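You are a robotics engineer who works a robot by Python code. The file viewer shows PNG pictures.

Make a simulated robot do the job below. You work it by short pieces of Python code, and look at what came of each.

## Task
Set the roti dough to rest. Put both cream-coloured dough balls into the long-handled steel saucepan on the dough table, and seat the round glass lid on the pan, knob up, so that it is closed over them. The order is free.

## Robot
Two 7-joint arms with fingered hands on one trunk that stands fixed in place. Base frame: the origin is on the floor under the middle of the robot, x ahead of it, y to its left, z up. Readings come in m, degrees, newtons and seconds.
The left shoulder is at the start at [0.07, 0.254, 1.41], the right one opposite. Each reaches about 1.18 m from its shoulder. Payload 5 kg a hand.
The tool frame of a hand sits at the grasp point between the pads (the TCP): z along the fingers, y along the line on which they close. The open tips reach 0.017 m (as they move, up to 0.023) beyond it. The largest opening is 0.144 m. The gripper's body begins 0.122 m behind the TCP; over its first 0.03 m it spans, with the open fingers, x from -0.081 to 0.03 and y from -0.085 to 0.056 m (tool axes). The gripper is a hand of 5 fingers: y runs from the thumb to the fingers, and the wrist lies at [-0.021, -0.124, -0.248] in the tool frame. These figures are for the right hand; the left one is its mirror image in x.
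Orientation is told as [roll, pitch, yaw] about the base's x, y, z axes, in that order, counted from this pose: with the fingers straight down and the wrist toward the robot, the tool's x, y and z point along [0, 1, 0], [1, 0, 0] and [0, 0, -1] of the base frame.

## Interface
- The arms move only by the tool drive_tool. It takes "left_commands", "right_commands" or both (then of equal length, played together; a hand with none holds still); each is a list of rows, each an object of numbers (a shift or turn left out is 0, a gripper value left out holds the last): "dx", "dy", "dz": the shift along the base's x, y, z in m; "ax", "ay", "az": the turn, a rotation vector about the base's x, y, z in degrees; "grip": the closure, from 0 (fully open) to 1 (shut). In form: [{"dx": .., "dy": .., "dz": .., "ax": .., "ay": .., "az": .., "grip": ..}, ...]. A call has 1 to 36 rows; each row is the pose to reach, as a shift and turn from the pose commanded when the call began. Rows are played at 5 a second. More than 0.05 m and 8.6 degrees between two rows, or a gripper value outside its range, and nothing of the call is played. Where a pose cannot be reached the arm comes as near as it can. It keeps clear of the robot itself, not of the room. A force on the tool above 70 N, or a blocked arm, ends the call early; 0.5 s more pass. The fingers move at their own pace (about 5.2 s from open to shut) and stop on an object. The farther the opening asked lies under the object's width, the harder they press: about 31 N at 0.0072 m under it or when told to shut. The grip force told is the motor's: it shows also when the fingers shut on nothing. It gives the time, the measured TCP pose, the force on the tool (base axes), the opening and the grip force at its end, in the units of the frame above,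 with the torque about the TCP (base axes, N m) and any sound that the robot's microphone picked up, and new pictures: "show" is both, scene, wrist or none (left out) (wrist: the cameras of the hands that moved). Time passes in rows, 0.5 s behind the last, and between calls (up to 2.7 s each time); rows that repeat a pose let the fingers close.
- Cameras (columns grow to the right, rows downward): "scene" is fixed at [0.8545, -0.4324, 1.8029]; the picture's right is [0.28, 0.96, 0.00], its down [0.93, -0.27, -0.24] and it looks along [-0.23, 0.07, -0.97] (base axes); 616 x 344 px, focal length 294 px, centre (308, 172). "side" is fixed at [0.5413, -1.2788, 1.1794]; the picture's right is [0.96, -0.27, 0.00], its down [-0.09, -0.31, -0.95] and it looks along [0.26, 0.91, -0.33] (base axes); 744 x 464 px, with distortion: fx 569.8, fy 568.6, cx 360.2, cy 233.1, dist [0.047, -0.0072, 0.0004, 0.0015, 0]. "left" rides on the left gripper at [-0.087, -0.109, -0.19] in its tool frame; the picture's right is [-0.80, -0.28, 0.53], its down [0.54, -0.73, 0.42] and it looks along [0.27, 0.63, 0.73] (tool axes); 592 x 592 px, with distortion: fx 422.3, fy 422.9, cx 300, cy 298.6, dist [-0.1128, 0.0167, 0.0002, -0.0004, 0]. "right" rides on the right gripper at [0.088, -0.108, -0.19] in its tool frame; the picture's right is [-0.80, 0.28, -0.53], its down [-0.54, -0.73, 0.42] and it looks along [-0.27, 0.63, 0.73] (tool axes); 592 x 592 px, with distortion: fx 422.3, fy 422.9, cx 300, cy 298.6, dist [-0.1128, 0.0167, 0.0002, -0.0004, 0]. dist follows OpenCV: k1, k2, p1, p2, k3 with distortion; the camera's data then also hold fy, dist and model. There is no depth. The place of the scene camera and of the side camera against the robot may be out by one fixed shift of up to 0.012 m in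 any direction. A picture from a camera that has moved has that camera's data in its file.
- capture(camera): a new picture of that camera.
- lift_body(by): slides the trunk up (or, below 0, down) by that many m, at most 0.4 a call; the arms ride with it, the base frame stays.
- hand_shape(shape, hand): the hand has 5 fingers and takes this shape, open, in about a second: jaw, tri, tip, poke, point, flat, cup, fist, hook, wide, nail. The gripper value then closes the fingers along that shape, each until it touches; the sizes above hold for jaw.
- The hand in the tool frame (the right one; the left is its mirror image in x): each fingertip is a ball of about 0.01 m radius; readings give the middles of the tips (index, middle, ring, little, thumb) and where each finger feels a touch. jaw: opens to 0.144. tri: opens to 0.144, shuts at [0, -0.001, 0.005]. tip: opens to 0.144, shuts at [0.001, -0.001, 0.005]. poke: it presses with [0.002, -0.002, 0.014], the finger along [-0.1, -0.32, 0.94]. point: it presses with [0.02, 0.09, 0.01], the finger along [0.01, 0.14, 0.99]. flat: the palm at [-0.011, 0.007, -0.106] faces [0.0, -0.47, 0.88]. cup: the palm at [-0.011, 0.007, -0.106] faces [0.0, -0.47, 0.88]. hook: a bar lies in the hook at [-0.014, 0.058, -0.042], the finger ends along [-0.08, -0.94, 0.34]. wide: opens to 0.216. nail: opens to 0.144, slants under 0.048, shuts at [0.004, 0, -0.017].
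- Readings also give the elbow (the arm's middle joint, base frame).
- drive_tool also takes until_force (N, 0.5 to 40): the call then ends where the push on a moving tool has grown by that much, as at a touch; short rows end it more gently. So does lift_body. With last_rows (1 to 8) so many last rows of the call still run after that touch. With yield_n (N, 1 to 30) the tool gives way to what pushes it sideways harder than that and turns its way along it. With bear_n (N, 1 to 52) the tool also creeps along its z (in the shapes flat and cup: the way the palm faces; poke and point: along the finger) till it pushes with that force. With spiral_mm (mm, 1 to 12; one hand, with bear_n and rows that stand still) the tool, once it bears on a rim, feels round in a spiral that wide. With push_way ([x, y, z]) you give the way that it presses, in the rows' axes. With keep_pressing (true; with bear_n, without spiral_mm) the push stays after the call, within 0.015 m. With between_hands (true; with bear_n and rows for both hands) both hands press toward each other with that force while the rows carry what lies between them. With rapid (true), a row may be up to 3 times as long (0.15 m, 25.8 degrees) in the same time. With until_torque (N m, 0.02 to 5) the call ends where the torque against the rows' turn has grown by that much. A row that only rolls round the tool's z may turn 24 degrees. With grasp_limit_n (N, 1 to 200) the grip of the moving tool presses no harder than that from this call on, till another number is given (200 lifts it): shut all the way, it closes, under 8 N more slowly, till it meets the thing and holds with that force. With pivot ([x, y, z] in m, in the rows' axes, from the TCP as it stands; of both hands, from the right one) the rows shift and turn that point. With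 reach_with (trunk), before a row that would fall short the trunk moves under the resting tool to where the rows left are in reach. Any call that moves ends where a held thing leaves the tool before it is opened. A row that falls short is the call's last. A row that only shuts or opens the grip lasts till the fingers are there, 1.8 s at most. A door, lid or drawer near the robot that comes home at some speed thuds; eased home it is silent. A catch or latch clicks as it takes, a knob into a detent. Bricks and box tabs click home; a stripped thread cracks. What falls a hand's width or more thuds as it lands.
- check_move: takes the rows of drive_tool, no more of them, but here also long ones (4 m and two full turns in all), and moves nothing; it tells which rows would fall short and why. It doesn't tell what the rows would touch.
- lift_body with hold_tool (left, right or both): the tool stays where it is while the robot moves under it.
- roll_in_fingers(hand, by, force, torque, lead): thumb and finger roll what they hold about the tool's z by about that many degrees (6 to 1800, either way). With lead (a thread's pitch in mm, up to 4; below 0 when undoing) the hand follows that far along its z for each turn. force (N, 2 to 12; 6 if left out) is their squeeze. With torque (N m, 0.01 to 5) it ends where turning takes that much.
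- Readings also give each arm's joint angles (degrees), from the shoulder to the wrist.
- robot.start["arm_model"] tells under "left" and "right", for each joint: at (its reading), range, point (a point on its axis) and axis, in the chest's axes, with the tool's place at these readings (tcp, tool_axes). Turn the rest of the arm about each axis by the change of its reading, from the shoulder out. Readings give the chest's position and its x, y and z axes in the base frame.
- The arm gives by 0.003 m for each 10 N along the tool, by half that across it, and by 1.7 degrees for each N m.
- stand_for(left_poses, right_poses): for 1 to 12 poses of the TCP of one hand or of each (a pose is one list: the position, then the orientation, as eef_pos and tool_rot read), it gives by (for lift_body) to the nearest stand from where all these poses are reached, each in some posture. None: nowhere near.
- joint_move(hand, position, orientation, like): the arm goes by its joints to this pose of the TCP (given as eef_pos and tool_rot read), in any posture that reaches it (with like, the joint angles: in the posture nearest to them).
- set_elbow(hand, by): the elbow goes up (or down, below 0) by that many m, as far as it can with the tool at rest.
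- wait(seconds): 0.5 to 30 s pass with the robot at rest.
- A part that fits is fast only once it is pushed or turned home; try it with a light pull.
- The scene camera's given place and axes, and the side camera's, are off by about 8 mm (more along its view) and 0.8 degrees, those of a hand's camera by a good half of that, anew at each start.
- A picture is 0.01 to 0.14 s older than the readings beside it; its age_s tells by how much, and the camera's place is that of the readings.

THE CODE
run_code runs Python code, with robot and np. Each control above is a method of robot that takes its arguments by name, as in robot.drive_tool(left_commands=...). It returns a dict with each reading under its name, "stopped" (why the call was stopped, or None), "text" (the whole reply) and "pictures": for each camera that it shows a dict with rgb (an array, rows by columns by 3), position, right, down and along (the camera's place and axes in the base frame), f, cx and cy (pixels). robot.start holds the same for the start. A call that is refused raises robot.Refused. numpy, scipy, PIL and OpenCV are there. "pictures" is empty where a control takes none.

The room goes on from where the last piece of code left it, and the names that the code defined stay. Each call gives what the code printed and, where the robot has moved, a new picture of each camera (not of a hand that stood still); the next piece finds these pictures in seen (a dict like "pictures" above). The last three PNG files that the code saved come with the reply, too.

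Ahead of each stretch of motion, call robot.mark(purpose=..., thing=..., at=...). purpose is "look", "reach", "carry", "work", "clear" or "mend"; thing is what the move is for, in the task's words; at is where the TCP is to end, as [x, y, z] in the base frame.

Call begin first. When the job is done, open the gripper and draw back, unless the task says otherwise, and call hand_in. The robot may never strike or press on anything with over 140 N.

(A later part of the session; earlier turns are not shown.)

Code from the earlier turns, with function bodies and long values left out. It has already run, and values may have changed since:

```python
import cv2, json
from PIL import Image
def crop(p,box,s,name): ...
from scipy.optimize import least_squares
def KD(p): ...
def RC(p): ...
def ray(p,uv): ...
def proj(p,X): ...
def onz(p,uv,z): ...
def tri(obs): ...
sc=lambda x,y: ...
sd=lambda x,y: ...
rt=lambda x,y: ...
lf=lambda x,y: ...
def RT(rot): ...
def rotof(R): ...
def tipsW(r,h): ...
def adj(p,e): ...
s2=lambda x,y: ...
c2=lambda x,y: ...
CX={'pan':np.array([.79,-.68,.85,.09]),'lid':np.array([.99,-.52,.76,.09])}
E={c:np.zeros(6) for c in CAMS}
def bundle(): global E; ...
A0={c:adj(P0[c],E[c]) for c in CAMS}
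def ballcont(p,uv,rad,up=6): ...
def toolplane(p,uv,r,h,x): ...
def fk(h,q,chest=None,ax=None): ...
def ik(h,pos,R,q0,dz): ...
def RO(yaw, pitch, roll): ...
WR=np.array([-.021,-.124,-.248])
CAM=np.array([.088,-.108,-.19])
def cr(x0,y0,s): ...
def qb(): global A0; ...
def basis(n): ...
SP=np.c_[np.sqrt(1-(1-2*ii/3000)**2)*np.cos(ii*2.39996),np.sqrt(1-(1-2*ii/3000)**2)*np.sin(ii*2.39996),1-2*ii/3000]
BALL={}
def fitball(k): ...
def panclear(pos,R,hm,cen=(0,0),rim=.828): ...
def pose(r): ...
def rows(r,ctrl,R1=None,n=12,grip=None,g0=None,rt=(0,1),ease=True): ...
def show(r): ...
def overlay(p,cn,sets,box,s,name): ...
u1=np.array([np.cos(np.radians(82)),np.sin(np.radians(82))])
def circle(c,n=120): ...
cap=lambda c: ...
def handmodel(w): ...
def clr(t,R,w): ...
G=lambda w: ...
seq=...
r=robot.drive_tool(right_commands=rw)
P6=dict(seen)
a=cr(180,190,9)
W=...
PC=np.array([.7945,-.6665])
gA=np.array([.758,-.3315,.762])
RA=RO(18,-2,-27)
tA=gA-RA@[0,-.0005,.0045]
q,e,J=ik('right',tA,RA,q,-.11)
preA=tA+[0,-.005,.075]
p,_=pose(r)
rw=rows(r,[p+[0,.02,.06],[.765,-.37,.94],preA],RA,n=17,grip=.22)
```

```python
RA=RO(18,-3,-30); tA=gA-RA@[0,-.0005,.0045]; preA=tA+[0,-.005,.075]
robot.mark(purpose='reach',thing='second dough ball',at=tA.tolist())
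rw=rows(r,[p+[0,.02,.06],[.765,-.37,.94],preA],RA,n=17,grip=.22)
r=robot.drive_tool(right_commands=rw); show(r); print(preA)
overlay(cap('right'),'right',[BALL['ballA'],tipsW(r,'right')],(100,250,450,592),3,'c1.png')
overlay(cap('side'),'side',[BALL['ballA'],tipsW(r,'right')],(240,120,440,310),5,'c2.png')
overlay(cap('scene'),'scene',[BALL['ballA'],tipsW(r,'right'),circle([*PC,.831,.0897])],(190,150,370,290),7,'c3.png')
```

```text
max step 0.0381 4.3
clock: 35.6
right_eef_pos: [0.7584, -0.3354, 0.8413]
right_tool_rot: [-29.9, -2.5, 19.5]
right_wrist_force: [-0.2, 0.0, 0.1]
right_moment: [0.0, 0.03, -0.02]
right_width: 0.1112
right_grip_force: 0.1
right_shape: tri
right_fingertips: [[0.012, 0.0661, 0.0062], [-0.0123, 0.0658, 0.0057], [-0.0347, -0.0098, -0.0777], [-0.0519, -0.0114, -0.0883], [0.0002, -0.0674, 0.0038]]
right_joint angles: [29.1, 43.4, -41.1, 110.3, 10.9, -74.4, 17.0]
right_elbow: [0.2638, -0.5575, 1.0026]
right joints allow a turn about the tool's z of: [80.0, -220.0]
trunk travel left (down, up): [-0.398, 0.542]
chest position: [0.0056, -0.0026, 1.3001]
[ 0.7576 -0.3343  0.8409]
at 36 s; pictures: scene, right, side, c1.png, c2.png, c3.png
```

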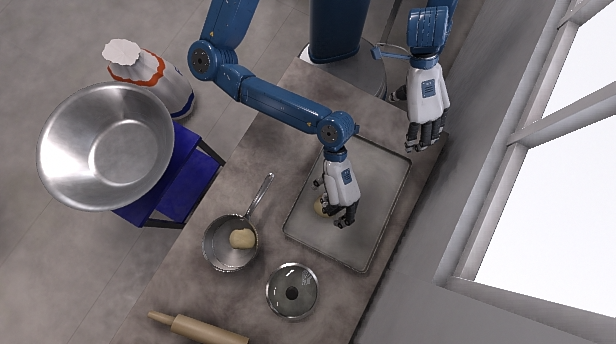

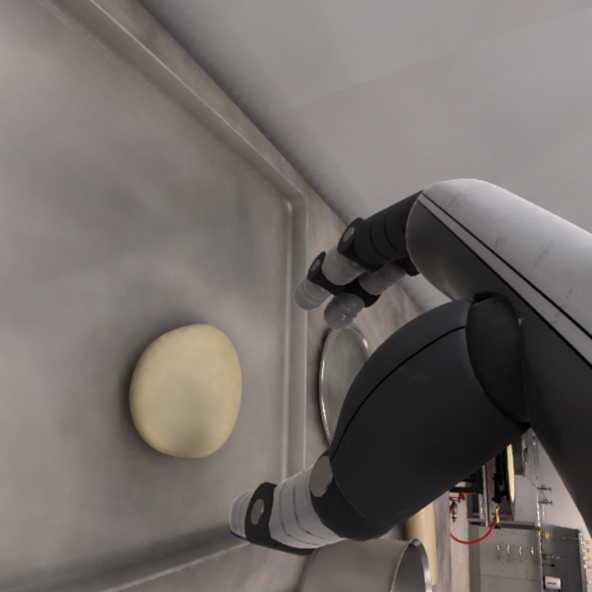

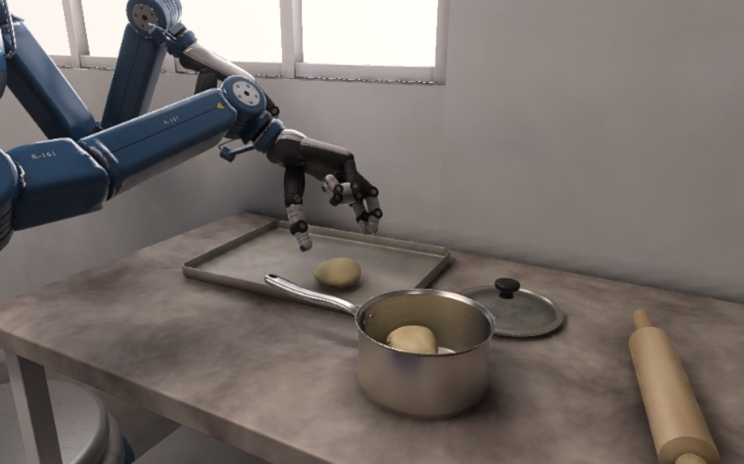

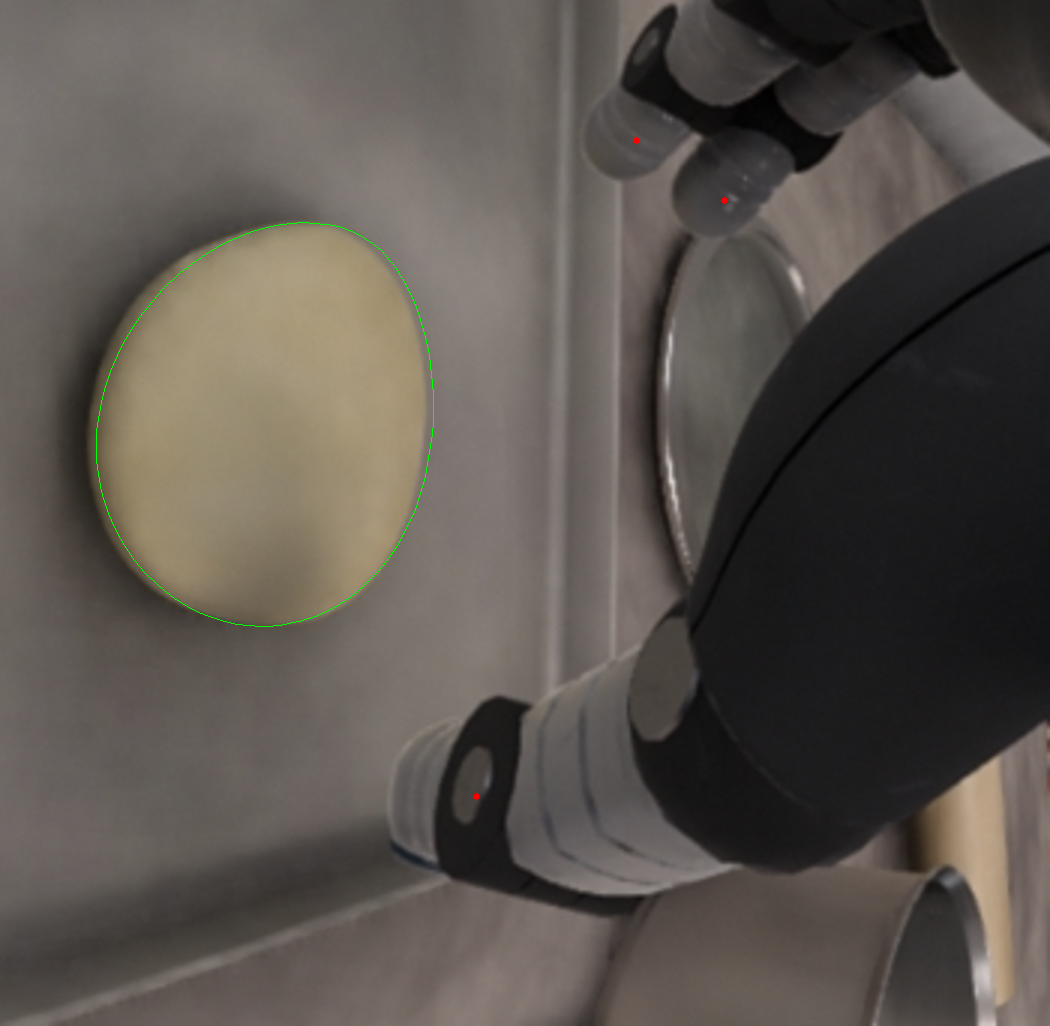

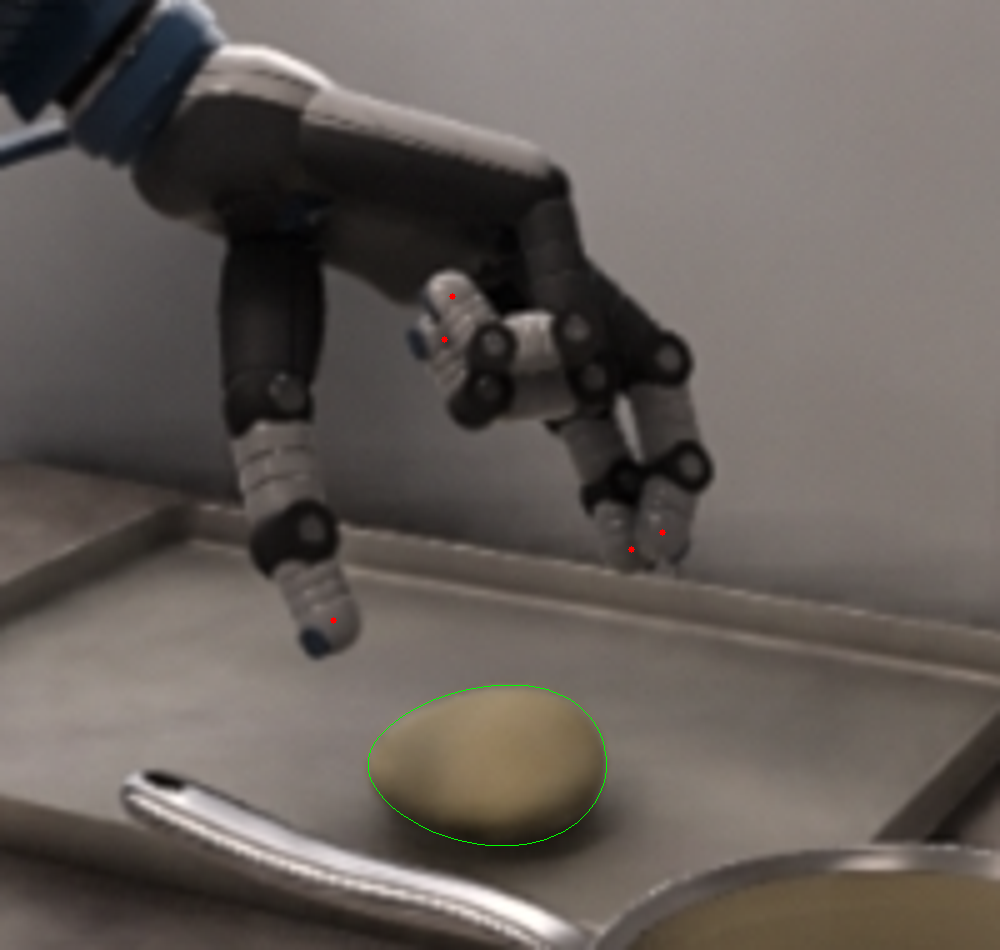

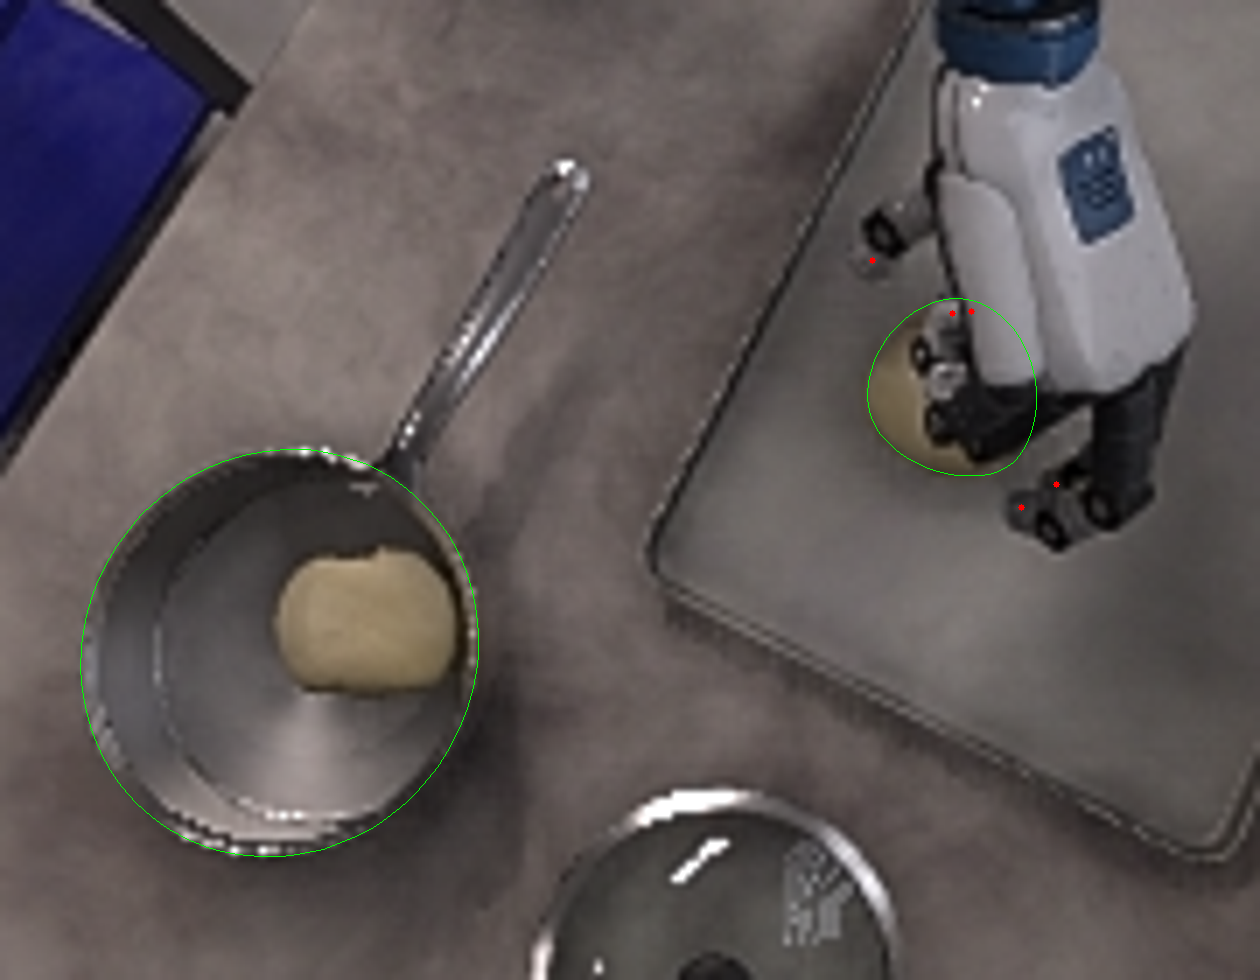

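```python
tA=tA+[0,0,.0005]
robot.mark(purpose='reach',thing='second dough ball',at=tA.tolist())
r=robot.drive_tool(right_commands=rows(r,[tA+[0,0,.05],tA],RA,n=9,rt=(0,.6))); show(r)
if r['stopped'] is None and np.linalg.norm(r['right_wrist_force'])<4:
    r=robot.drive_tool(right_commands=[{'grip':.595}],grasp_limit_n=9); show(r)
overlay(cap('right'),'right',[BALL['ballA'],tipsW(r,'right')],(100,250,450,592),3,'c1.png')
overlay(cap('side'),'side',[BALL['ballA'],tipsW(r,'right')],(270,180,410,320),7,'c2.png')
```

```text
max step 0.0131 0.0
clock: 37.7
right_eef_pos: [0.757, -0.3285, 0.7647]
right_tool_rot: [-29.9, -2.7, 19.4]
right_wrist_force: [-0.4, -0.3, -0.1]
right_moment: [-0.01, -0.01, 0.01]
right_width: 0.1112
right_grip_force: 0.0
right_shape: tri
right_fingertips: [[0.012, 0.0661, 0.0062], [-0.0123, 0.0658, 0.0057], [-0.0347, -0.0098, -0.0777], [-0.0519, -0.0114, -0.0883], [0.0002, -0.0674, 0.0038]]
right_joint angles: [25.1, 40.7, -42.7, 104.7, 5.0, -67.8, 19.3]
right_elbow: [0.2529, -0.5402, 0.9766]
right joints allow a turn about the tool's z of: [170.0, -220.0]
trunk travel left (down, up): [-0.398, 0.542]
chest position: [0.0055, -0.0026, 1.3001]
clock: 39.7
right_eef_pos: [0.7566, -0.3292, 0.7649]
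right_tool_rot: [-29.9, -2.8, 19.4]
right_wrist_force: [0.7, 0.3, 0.6]
right_mean force: [-0.08, 0.01, 0.29]
right_moment: [0.03, -0.01, -0.01]
right_width: 0.0588
right_grip_force: 8.0
right_shape: tri
right_fingertips: [[0.0116, 0.0369, 0.0053], [-0.0118, 0.0393, 0.0051], [-0.035, -0.0101, -0.0867], [-0.0513, -0.0081, -0.0956], [0.0013, -0.0414, 0.0039]]
right_touch: [[0.0179, 0.0375, 0.0176], -, -, -, -]
right_joint angles: [25.0, 40.8, -42.7, 104.7, 4.9, -67.7, 19.4]
right_elbow: [0.2529, -0.5402, 0.9766]
right joints allow a turn about the tool's z of: [170.0, -220.0]
trunk travel left (down, up): [-0.398, 0.542]
chest position: [0.0055, -0.0025, 1.3001]
at 40 s; pictures: scene, right, side, c1.png, c2.png
```

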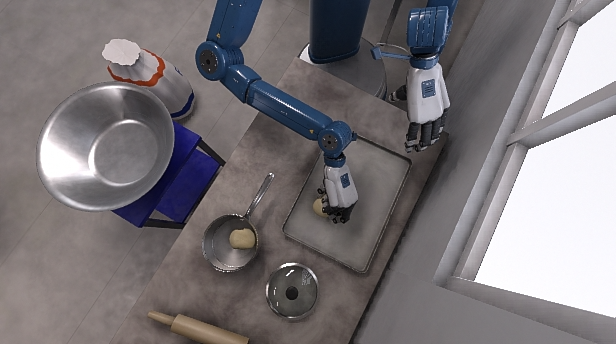

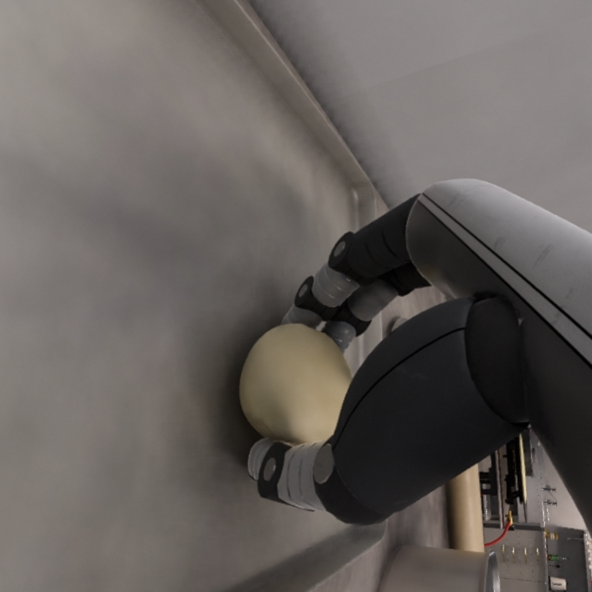

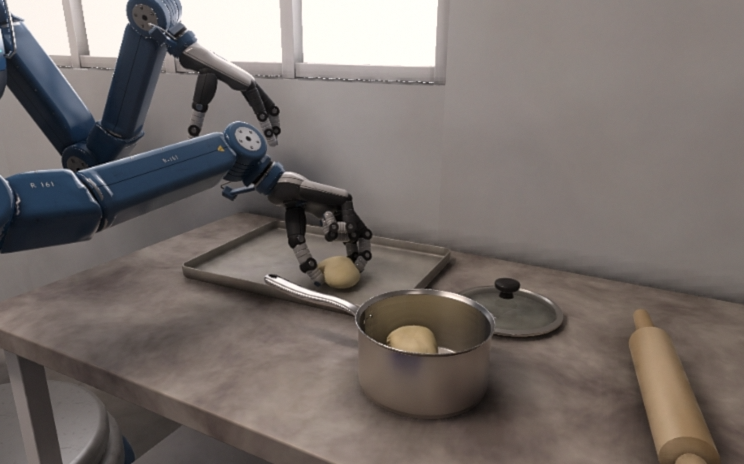

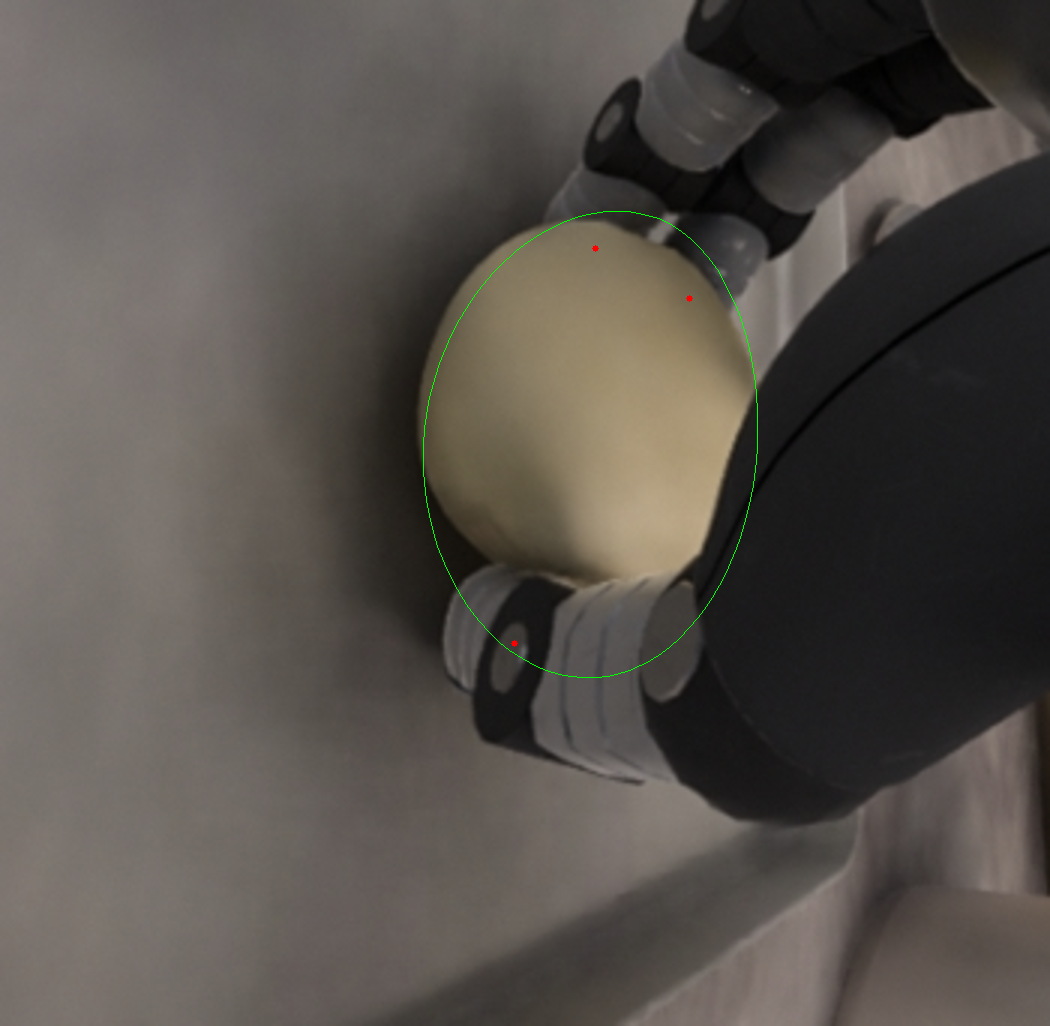

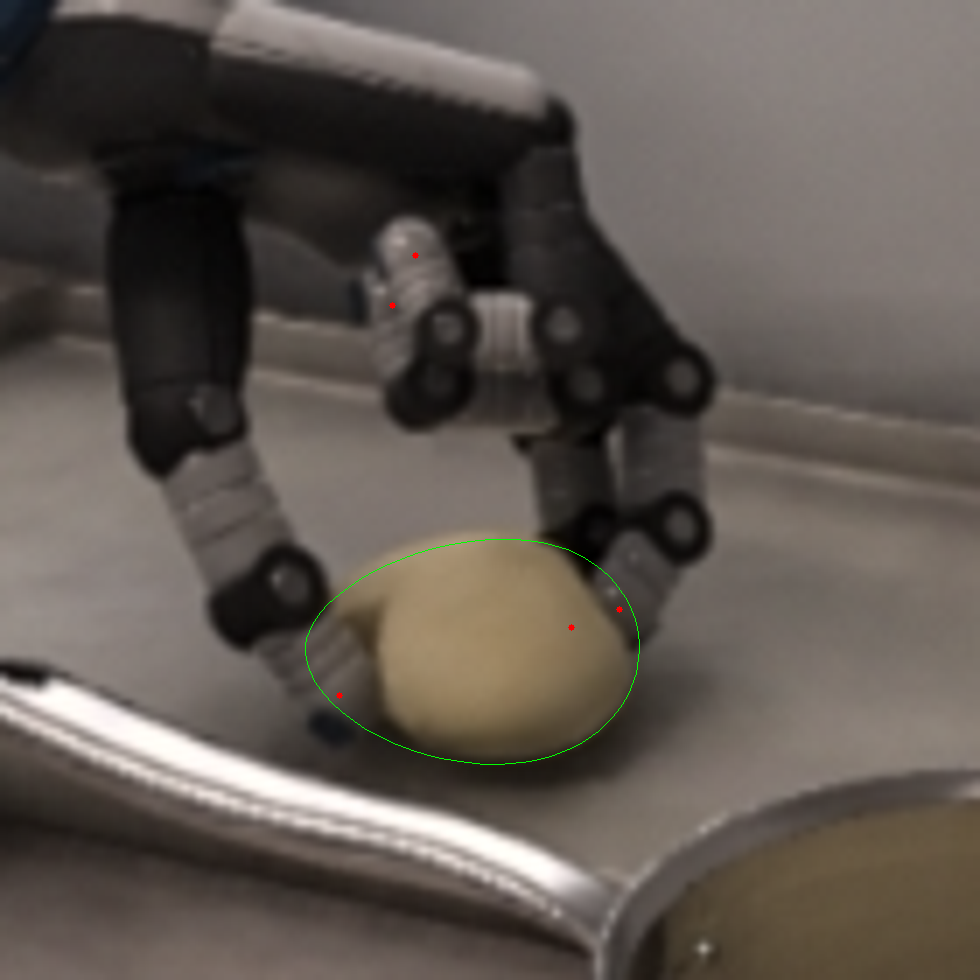

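```python
dirv=lambda an:np.array([np.cos(np.radians(an)),np.sin(np.radians(an))])
t2=np.r_[PC+.032*dirv(-86),.795]
for yw in(0,5,10):
  for pi in(-9,-13,-16):
    R2=RO(yw,pi,-10); print(yw,pi,clr(t2,R2,.056),clr(t2,R2,.07))
R2=RO(4,-13,-10)
robot.mark(purpose='carry',thing='second dough ball',at=t2.tolist())
p,_=pose(r); rA=r
r=robot.drive_tool(right_commands=rows(r,[p+[0,0,.04],p+[0,-.012,.075]],n=8,grip=.62)); show(r)
pic=cap('right'); px=pic['rgb'][370:400,275:305].reshape(-1,3).mean(0); print(px)
if r['stopped'] is None and px[0]-px[2]>25:
    ab=np.r_[t2[:2],.88]
    r=robot.drive_tool(right_commands=rows(r,[[.76,-.38,.93],[.795,-.66,.95],ab],R2,n=17)); show(r)
overlay(cap('side'),'side',[tipsW(r,'right'),circle([*PC,.831,.0897])],(310,160,540,390),5,'c2.png')
overlay(cap('scene'),'scene',[tipsW(r,'right'),circle([*PC,.831,.0897]),circle([*PC,.87,.08])],(170,180,290,290),9,'c1.png')
```

```text
0 -9 {'th': 0.006, 'idx': 0.0156, 'mid': 0.0004, 'ring': 0.017, 'lit': 0.0261} {'th': 0.0039, 'idx': 0.0131, 'mid': -0.0037, 'ring': 0.017, 'lit': 0.0261}
0 -13 {'th': 0.0014, 'idx': 0.0177, 'mid': 0.0026, 'ring': 0.0192, 'lit': 0.0256} {'th': -0.0001, 'idx': 0.015, 'mid': -0.0014, 'ring': 0.0192, 'lit': 0.0256}
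0 -16 {'th': -0.0015, 'idx': 0.0189, 'mid': 0.0042, 'ring': 0.0191, 'lit': 0.0241} {'th': -0.0031, 'idx': 0.0164, 'mid': 0.0007, 'ring': 0.0191, 'lit': 0.0241}
5 -9 {'th': 0.0034, 'idx': 0.0183, 'mid': 0.0026, 'ring': 0.0176, 'lit': 0.0261} {'th': 0.0013, 'idx': 0.0158, 'mid': -0.0013, 'ring': 0.0176, 'lit': 0.0261}
5 -13 {'th': -0.001, 'idx': 0.0203, 'mid': 0.0048, 'ring': 0.0198, 'lit': 0.0254} {'th': -0.0026, 'idx': 0.0177, 'mid': 0.0009, 'ring': 0.0198, 'lit': 0.0254}
5 -16 {'th': -0.0041, 'idx': 0.0215, 'mid': 0.0065, 'ring': 0.0184, 'lit': 0.0239} {'th': -0.0057, 'idx': 0.019, 'mid': 0.0029, 'ring': 0.0184, 'lit': 0.0239}
10 -9 {'th': 0.0009, 'idx': 0.021, 'mid': 0.005, 'ring': 0.0183, 'lit': 0.0262} {'th': -0.0012, 'idx': 0.0185, 'mid': 0.0011, 'ring': 0.0183, 'lit': 0.0262}
10 -13 {'th': -0.0034, 'idx': 0.023, 'mid': 0.0071, 'ring': 0.0193, 'lit': 0.0253} {'th': -0.0049, 'idx': 0.0204, 'mid': 0.0033, 'ring': 0.0193, 'lit': 0.0253}
10 -16 {'th': -0.0066, 'idx': 0.0242, 'mid': 0.0088, 'ring': 0.0177, 'lit': 0.0238} {'th': -0.0082, 'idx': 0.0217, 'mid': 0.0053, 'ring': 0.0177, 'lit': 0.0238}
max step 0.0141 0.0
clock: 41.8
right_eef_pos: [0.7573, -0.342, 0.841]
right_tool_rot: [-30.0, -2.7, 19.4]
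right_wrist_force: [0.0, 0.0, -1.9]
right_moment: [0.03, 0.0, -0.01]
right_width: 0.0508
right_grip_force: 0.3
right_shape: tri
right_fingertips: [[0.0131, 0.034, 0.0058], [-0.0127, 0.0368, 0.0058], [-0.0348, -0.0092, -0.0809], [-0.0519, -0.0112, -0.0896], [0.0005, -0.0405, 0.0049]]
right_joint angles: [28.6, 44.0, -40.5, 110.5, 11.1, -73.7, 17.0]
right_elbow: [0.2655, -0.5595, 1.0047]
right joints allow a turn about the tool's z of: [90.0, -220.0]
trunk travel left (down, up): [-0.398, 0.542]
chest position: [0.0057, -0.0027, 1.3004]
[150.1389 136.2522 108.4533]
max step 0.0425 2.1
clock: 45.8
right_eef_pos: [0.7961, -0.6971, 0.88]
right_tool_rot: [-10.2, -12.7, 6.2]
right_wrist_force: [0.6, 0.0, -2.1]
right_moment: [-0.04, -0.04, -0.02]
right_width: 0.0514
right_grip_force: 0.8
right_shape: tri
right_fingertips: [[0.0131, 0.034, 0.0058], [-0.011, 0.034, 0.005], [-0.0352, -0.0101, -0.0798], [-0.0519, -0.0104, -0.0883], [0.0004, -0.0411, 0.0039]]
right_joint angles: [22.7, 64.8, -22.0, 82.0, 58.9, -39.0, -3.1]
right_elbow: [0.183, -0.6718, 1.1187]
right joints allow a turn about the tool's z of: [200.0, -110.0]
trunk travel left (down, up): [-0.398, 0.542]
chest position: [0.0053, -0.0053, 1.2996]
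at 46 s; pictures: scene, right, side, c2.png, c1.png
```

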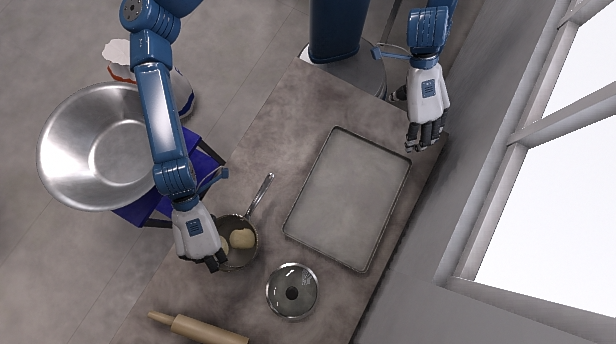

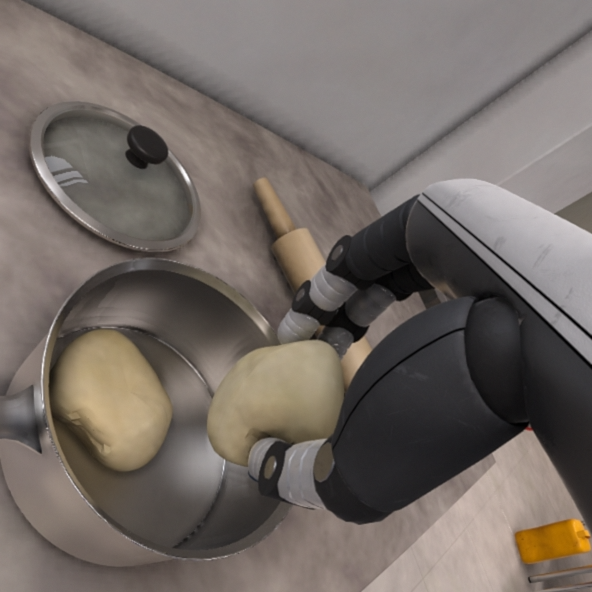

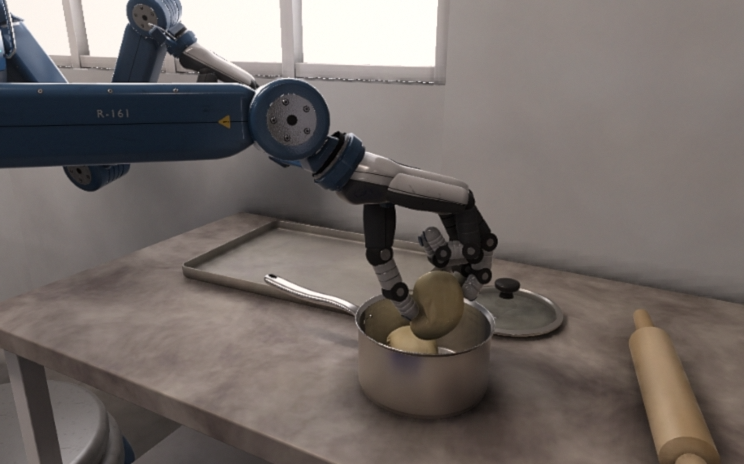

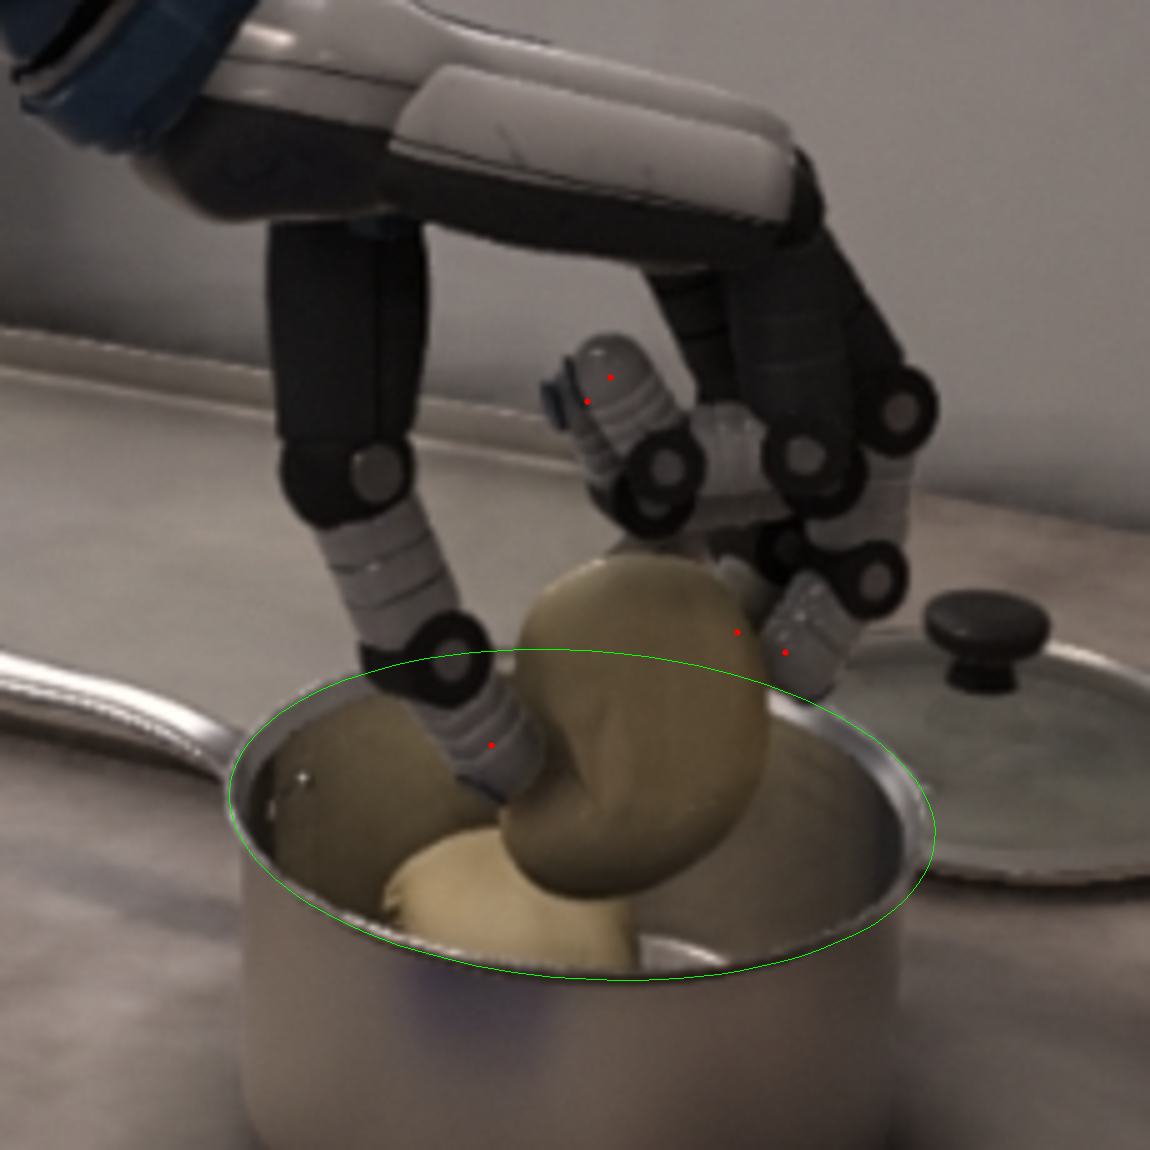

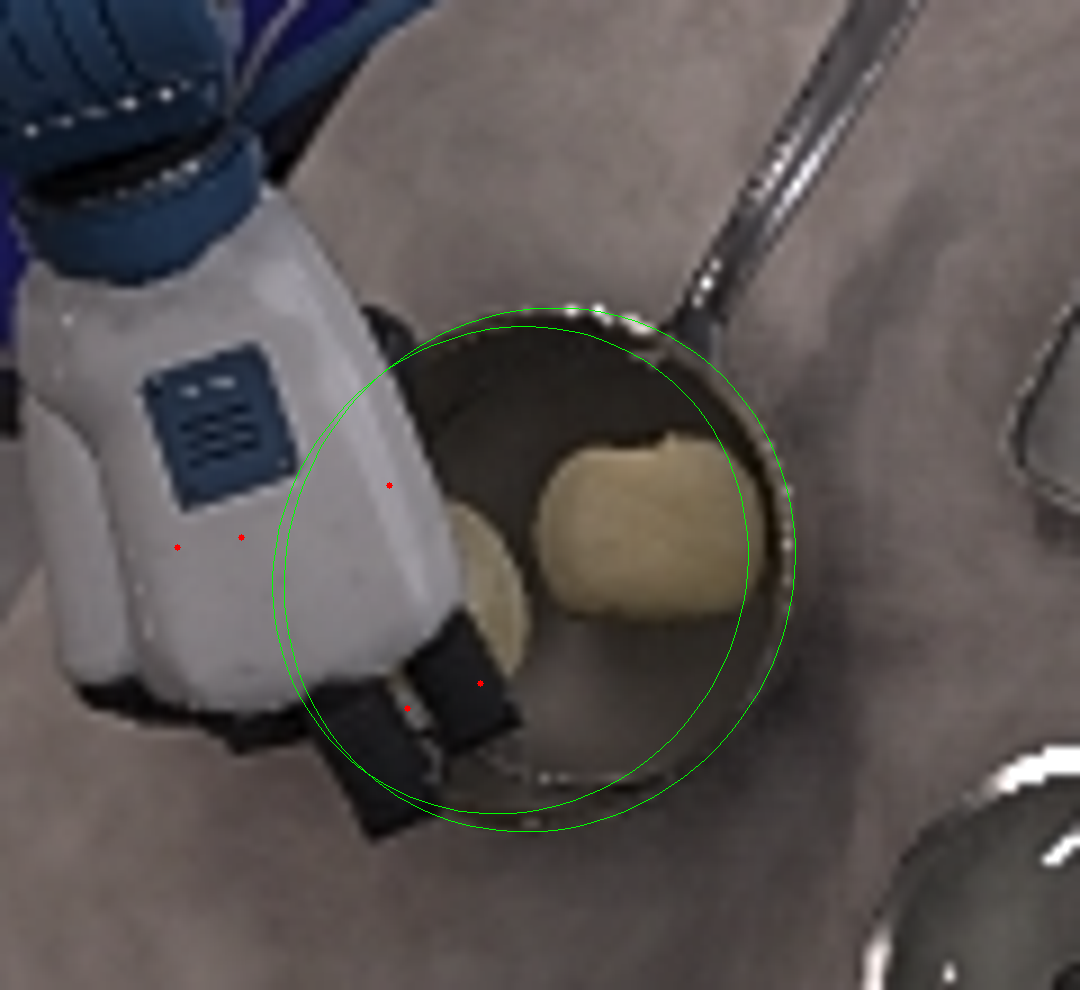

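```python
P7={c:cap(c) for c in('scene','side','right')}; r7=r
overlay(P7['right'],'right',[tipsW(r,'right'),circle([*PC,.831,.0897])],(30,240,400,580),3,'c1.png')
overlay(P7['side'],'side',[tipsW(r,'right')],(370,240,510,370),7,'c2.png')
overlay(P7['scene'],'scene',[tipsW(r,'right')],(190,205,270,285),10,'c3.png')
```

```text
at 46 s; pictures: c1.png, c2.png, c3.png
```

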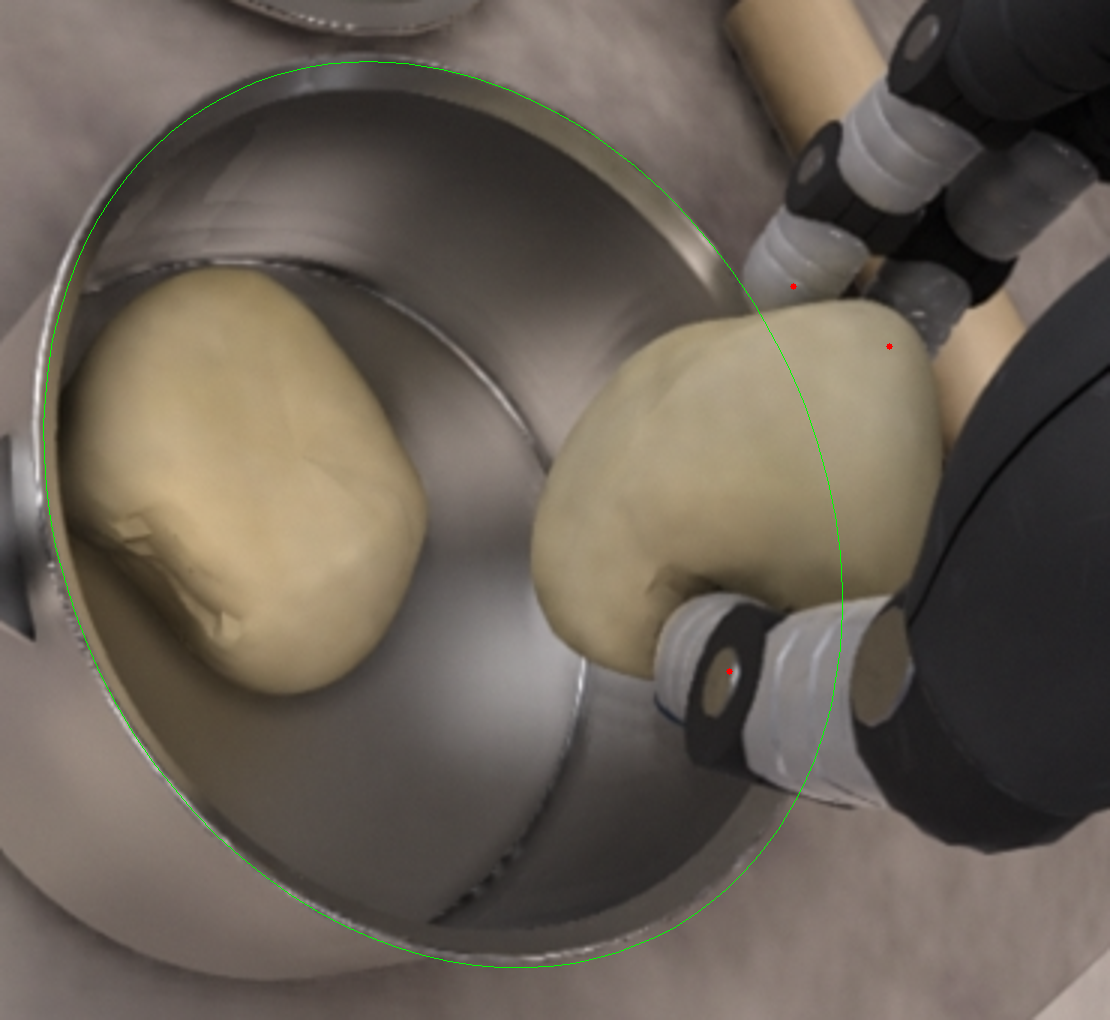

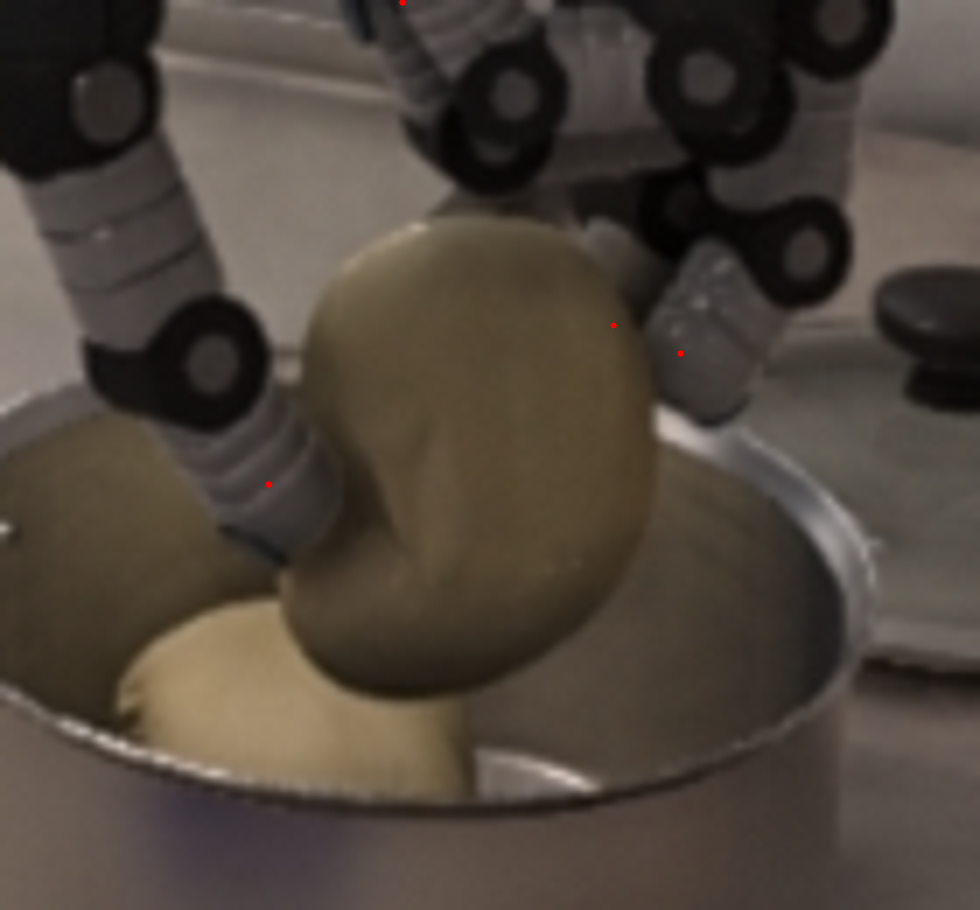

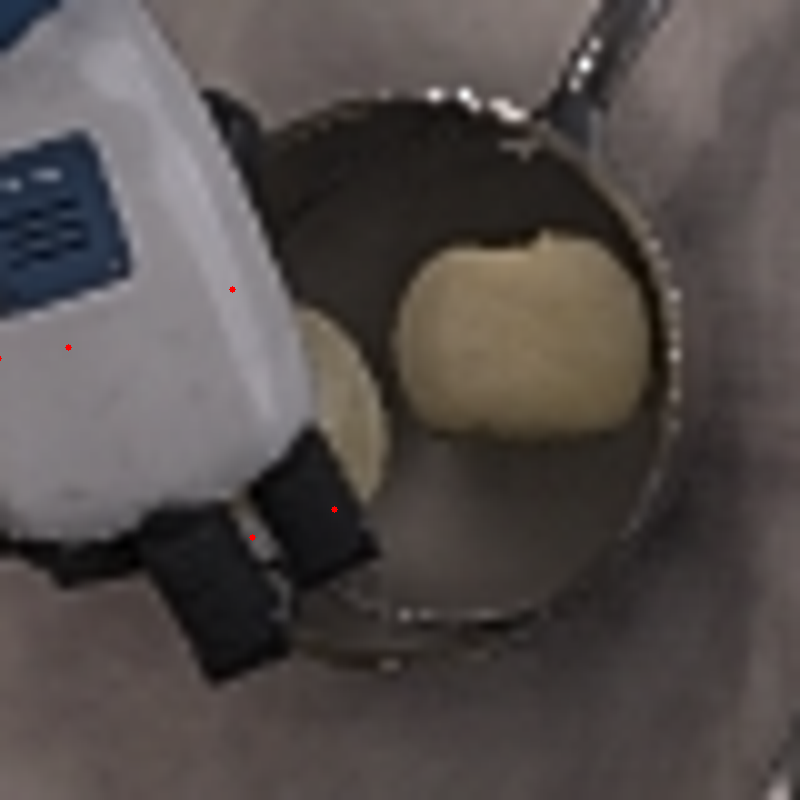

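```python
def fitell(obs,c0,vol):
    def un(x): return x[:3],np.array([[x[3],x[6],x[7]],[x[6],x[4],x[8]],[x[7],x[8],x[5]]])
    def f(x):
        c,M=un(x);Mi=np.linalg.inv(M);res=[]
        for cn,p,uv in obs:
            pa=adj(p,E[cn]);o=Mi@(pa['position']-c);d=ray(pa,uv)@Mi;d/=np.linalg.norm(d,axis=1)[:,None]
            res+=list((np.linalg.norm(np.cross(d,o),axis=1)-1)/.04)
        ev=np.sort(np.linalg.eigvalsh(M)); res+=[(ev.prod()/vol-1)/.05]+list((ev-[.028,.035,.045])/.004)
        return np.array(res)
    s=least_squares(f,np.r_[c0,.034,.036,.037,0,0,0],x_scale=.01);c,M=un(s.x);print(c-[*PC,0],np.linalg.eigh(M),'half',np.linalg.norm(M,axis=1),s.cost);return c,M
a=cr(30,240,3);b=cr(370,240,7);c=cr(190,205,10);vol=.0435*.0425*.025
e2=fitell([('right',P7['right'],[a(*u) for u in[(650,678),(585,658),(545,615),(531,550),(548,475),(610,385),(675,328),(850,298),(900,315),(935,380),(943,450)]]),
('side',P7['side'],[b(*u) for u in[(302,370),(330,285),(410,228),(490,214),(580,245),(635,335),(657,450),(635,550),(560,645),(480,690),(400,699),(315,665),(281,590)]]),
('scene',P7['scene'],[c(*u) for u in[(305,305),(340,328),(372,375),(388,430),(383,475),(368,503)]])],[.796,-.697,.87],vol)
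e1=fitell([('right',P7['right'],[a(*u) for u in[(75,400),(115,325),(175,277),(240,267),(295,300),(370,395),(427,505),(400,610),(345,678),(280,694),(225,668)]]),
('side',P6['side'],[cr(340,270,7)(*u) for u in[(328,490),(350,440),(420,398),(520,384),(610,405),(655,465),(683,550)]]),
('scene',P7['scene'],[c(*u) for u in[(394,335),(410,272),(450,245),(580,235),(630,265),(652,330),(640,405),(600,435),(530,440),(430,425),(403,390)]])],[.79,-.637,.772],vol)
def sect(sets,name):
    im=np.full((700,1400,3),255,np.uint8)
    f1=lambda W:np.c_[350+(W[:,1]-PC[1])*3000,680-(W[:,2]-.74)*3000].astype(np.int32); f2=lambda W:np.c_[1050+(W[:,1]-PC[1])*3000,350+(W[:,0]-PC[0])*3000].astype(np.int32)
    cv2.polylines(im,[f1(np.array([[0,PC[1]-.081,.831],[0,PC[1]-.081,.746],[0,PC[1]+.081,.746],[0,PC[1]+.081,.831]]))],False,(0,0,0),2);cv2.polylines(im,[f2(circle([*PC,0,.081]))],True,(0,0,0),2)
    for W in sets:
        for f in(f1,f2): cv2.polylines(im,[cv2.convexHull(f(W))],True,(200,100,0),2)
    Image.fromarray(im).save(name)
sect([e1[0]+SP@e1[1],e2[0]+SP@e2[1]]+[t+SP*.01 for t in tipsW(r,'right')[[0,1,4]]],'c1.png')
```

```text
[ 0.0016 -0.0269  0.8618] EighResult(eigenvalues=array([0.0235, 0.0381, 0.048 ]), eigenvectors=array([[-0.2173,  0.975 , -0.0464],
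       [ 0.9734,  0.2129, -0.085 ],
       [ 0.073 ,  0.0636,  0.9953]])) half [0.0375 0.0246 0.0479] 10.759189284645764
[-0.0048  0.0294  0.7718] EighResult(eigenvalues=array([0.0264, 0.0363, 0.0466]), eigenvectors=array([[ 0.1034, -0.9233, -0.37  ],
       [-0.1491,  0.3534, -0.9235],
       [ 0.9834,  0.1506, -0.1011]])) half [0.0378 0.0451 0.027 ] 18.113891535709737
at 46 s; pictures: c1.png
```

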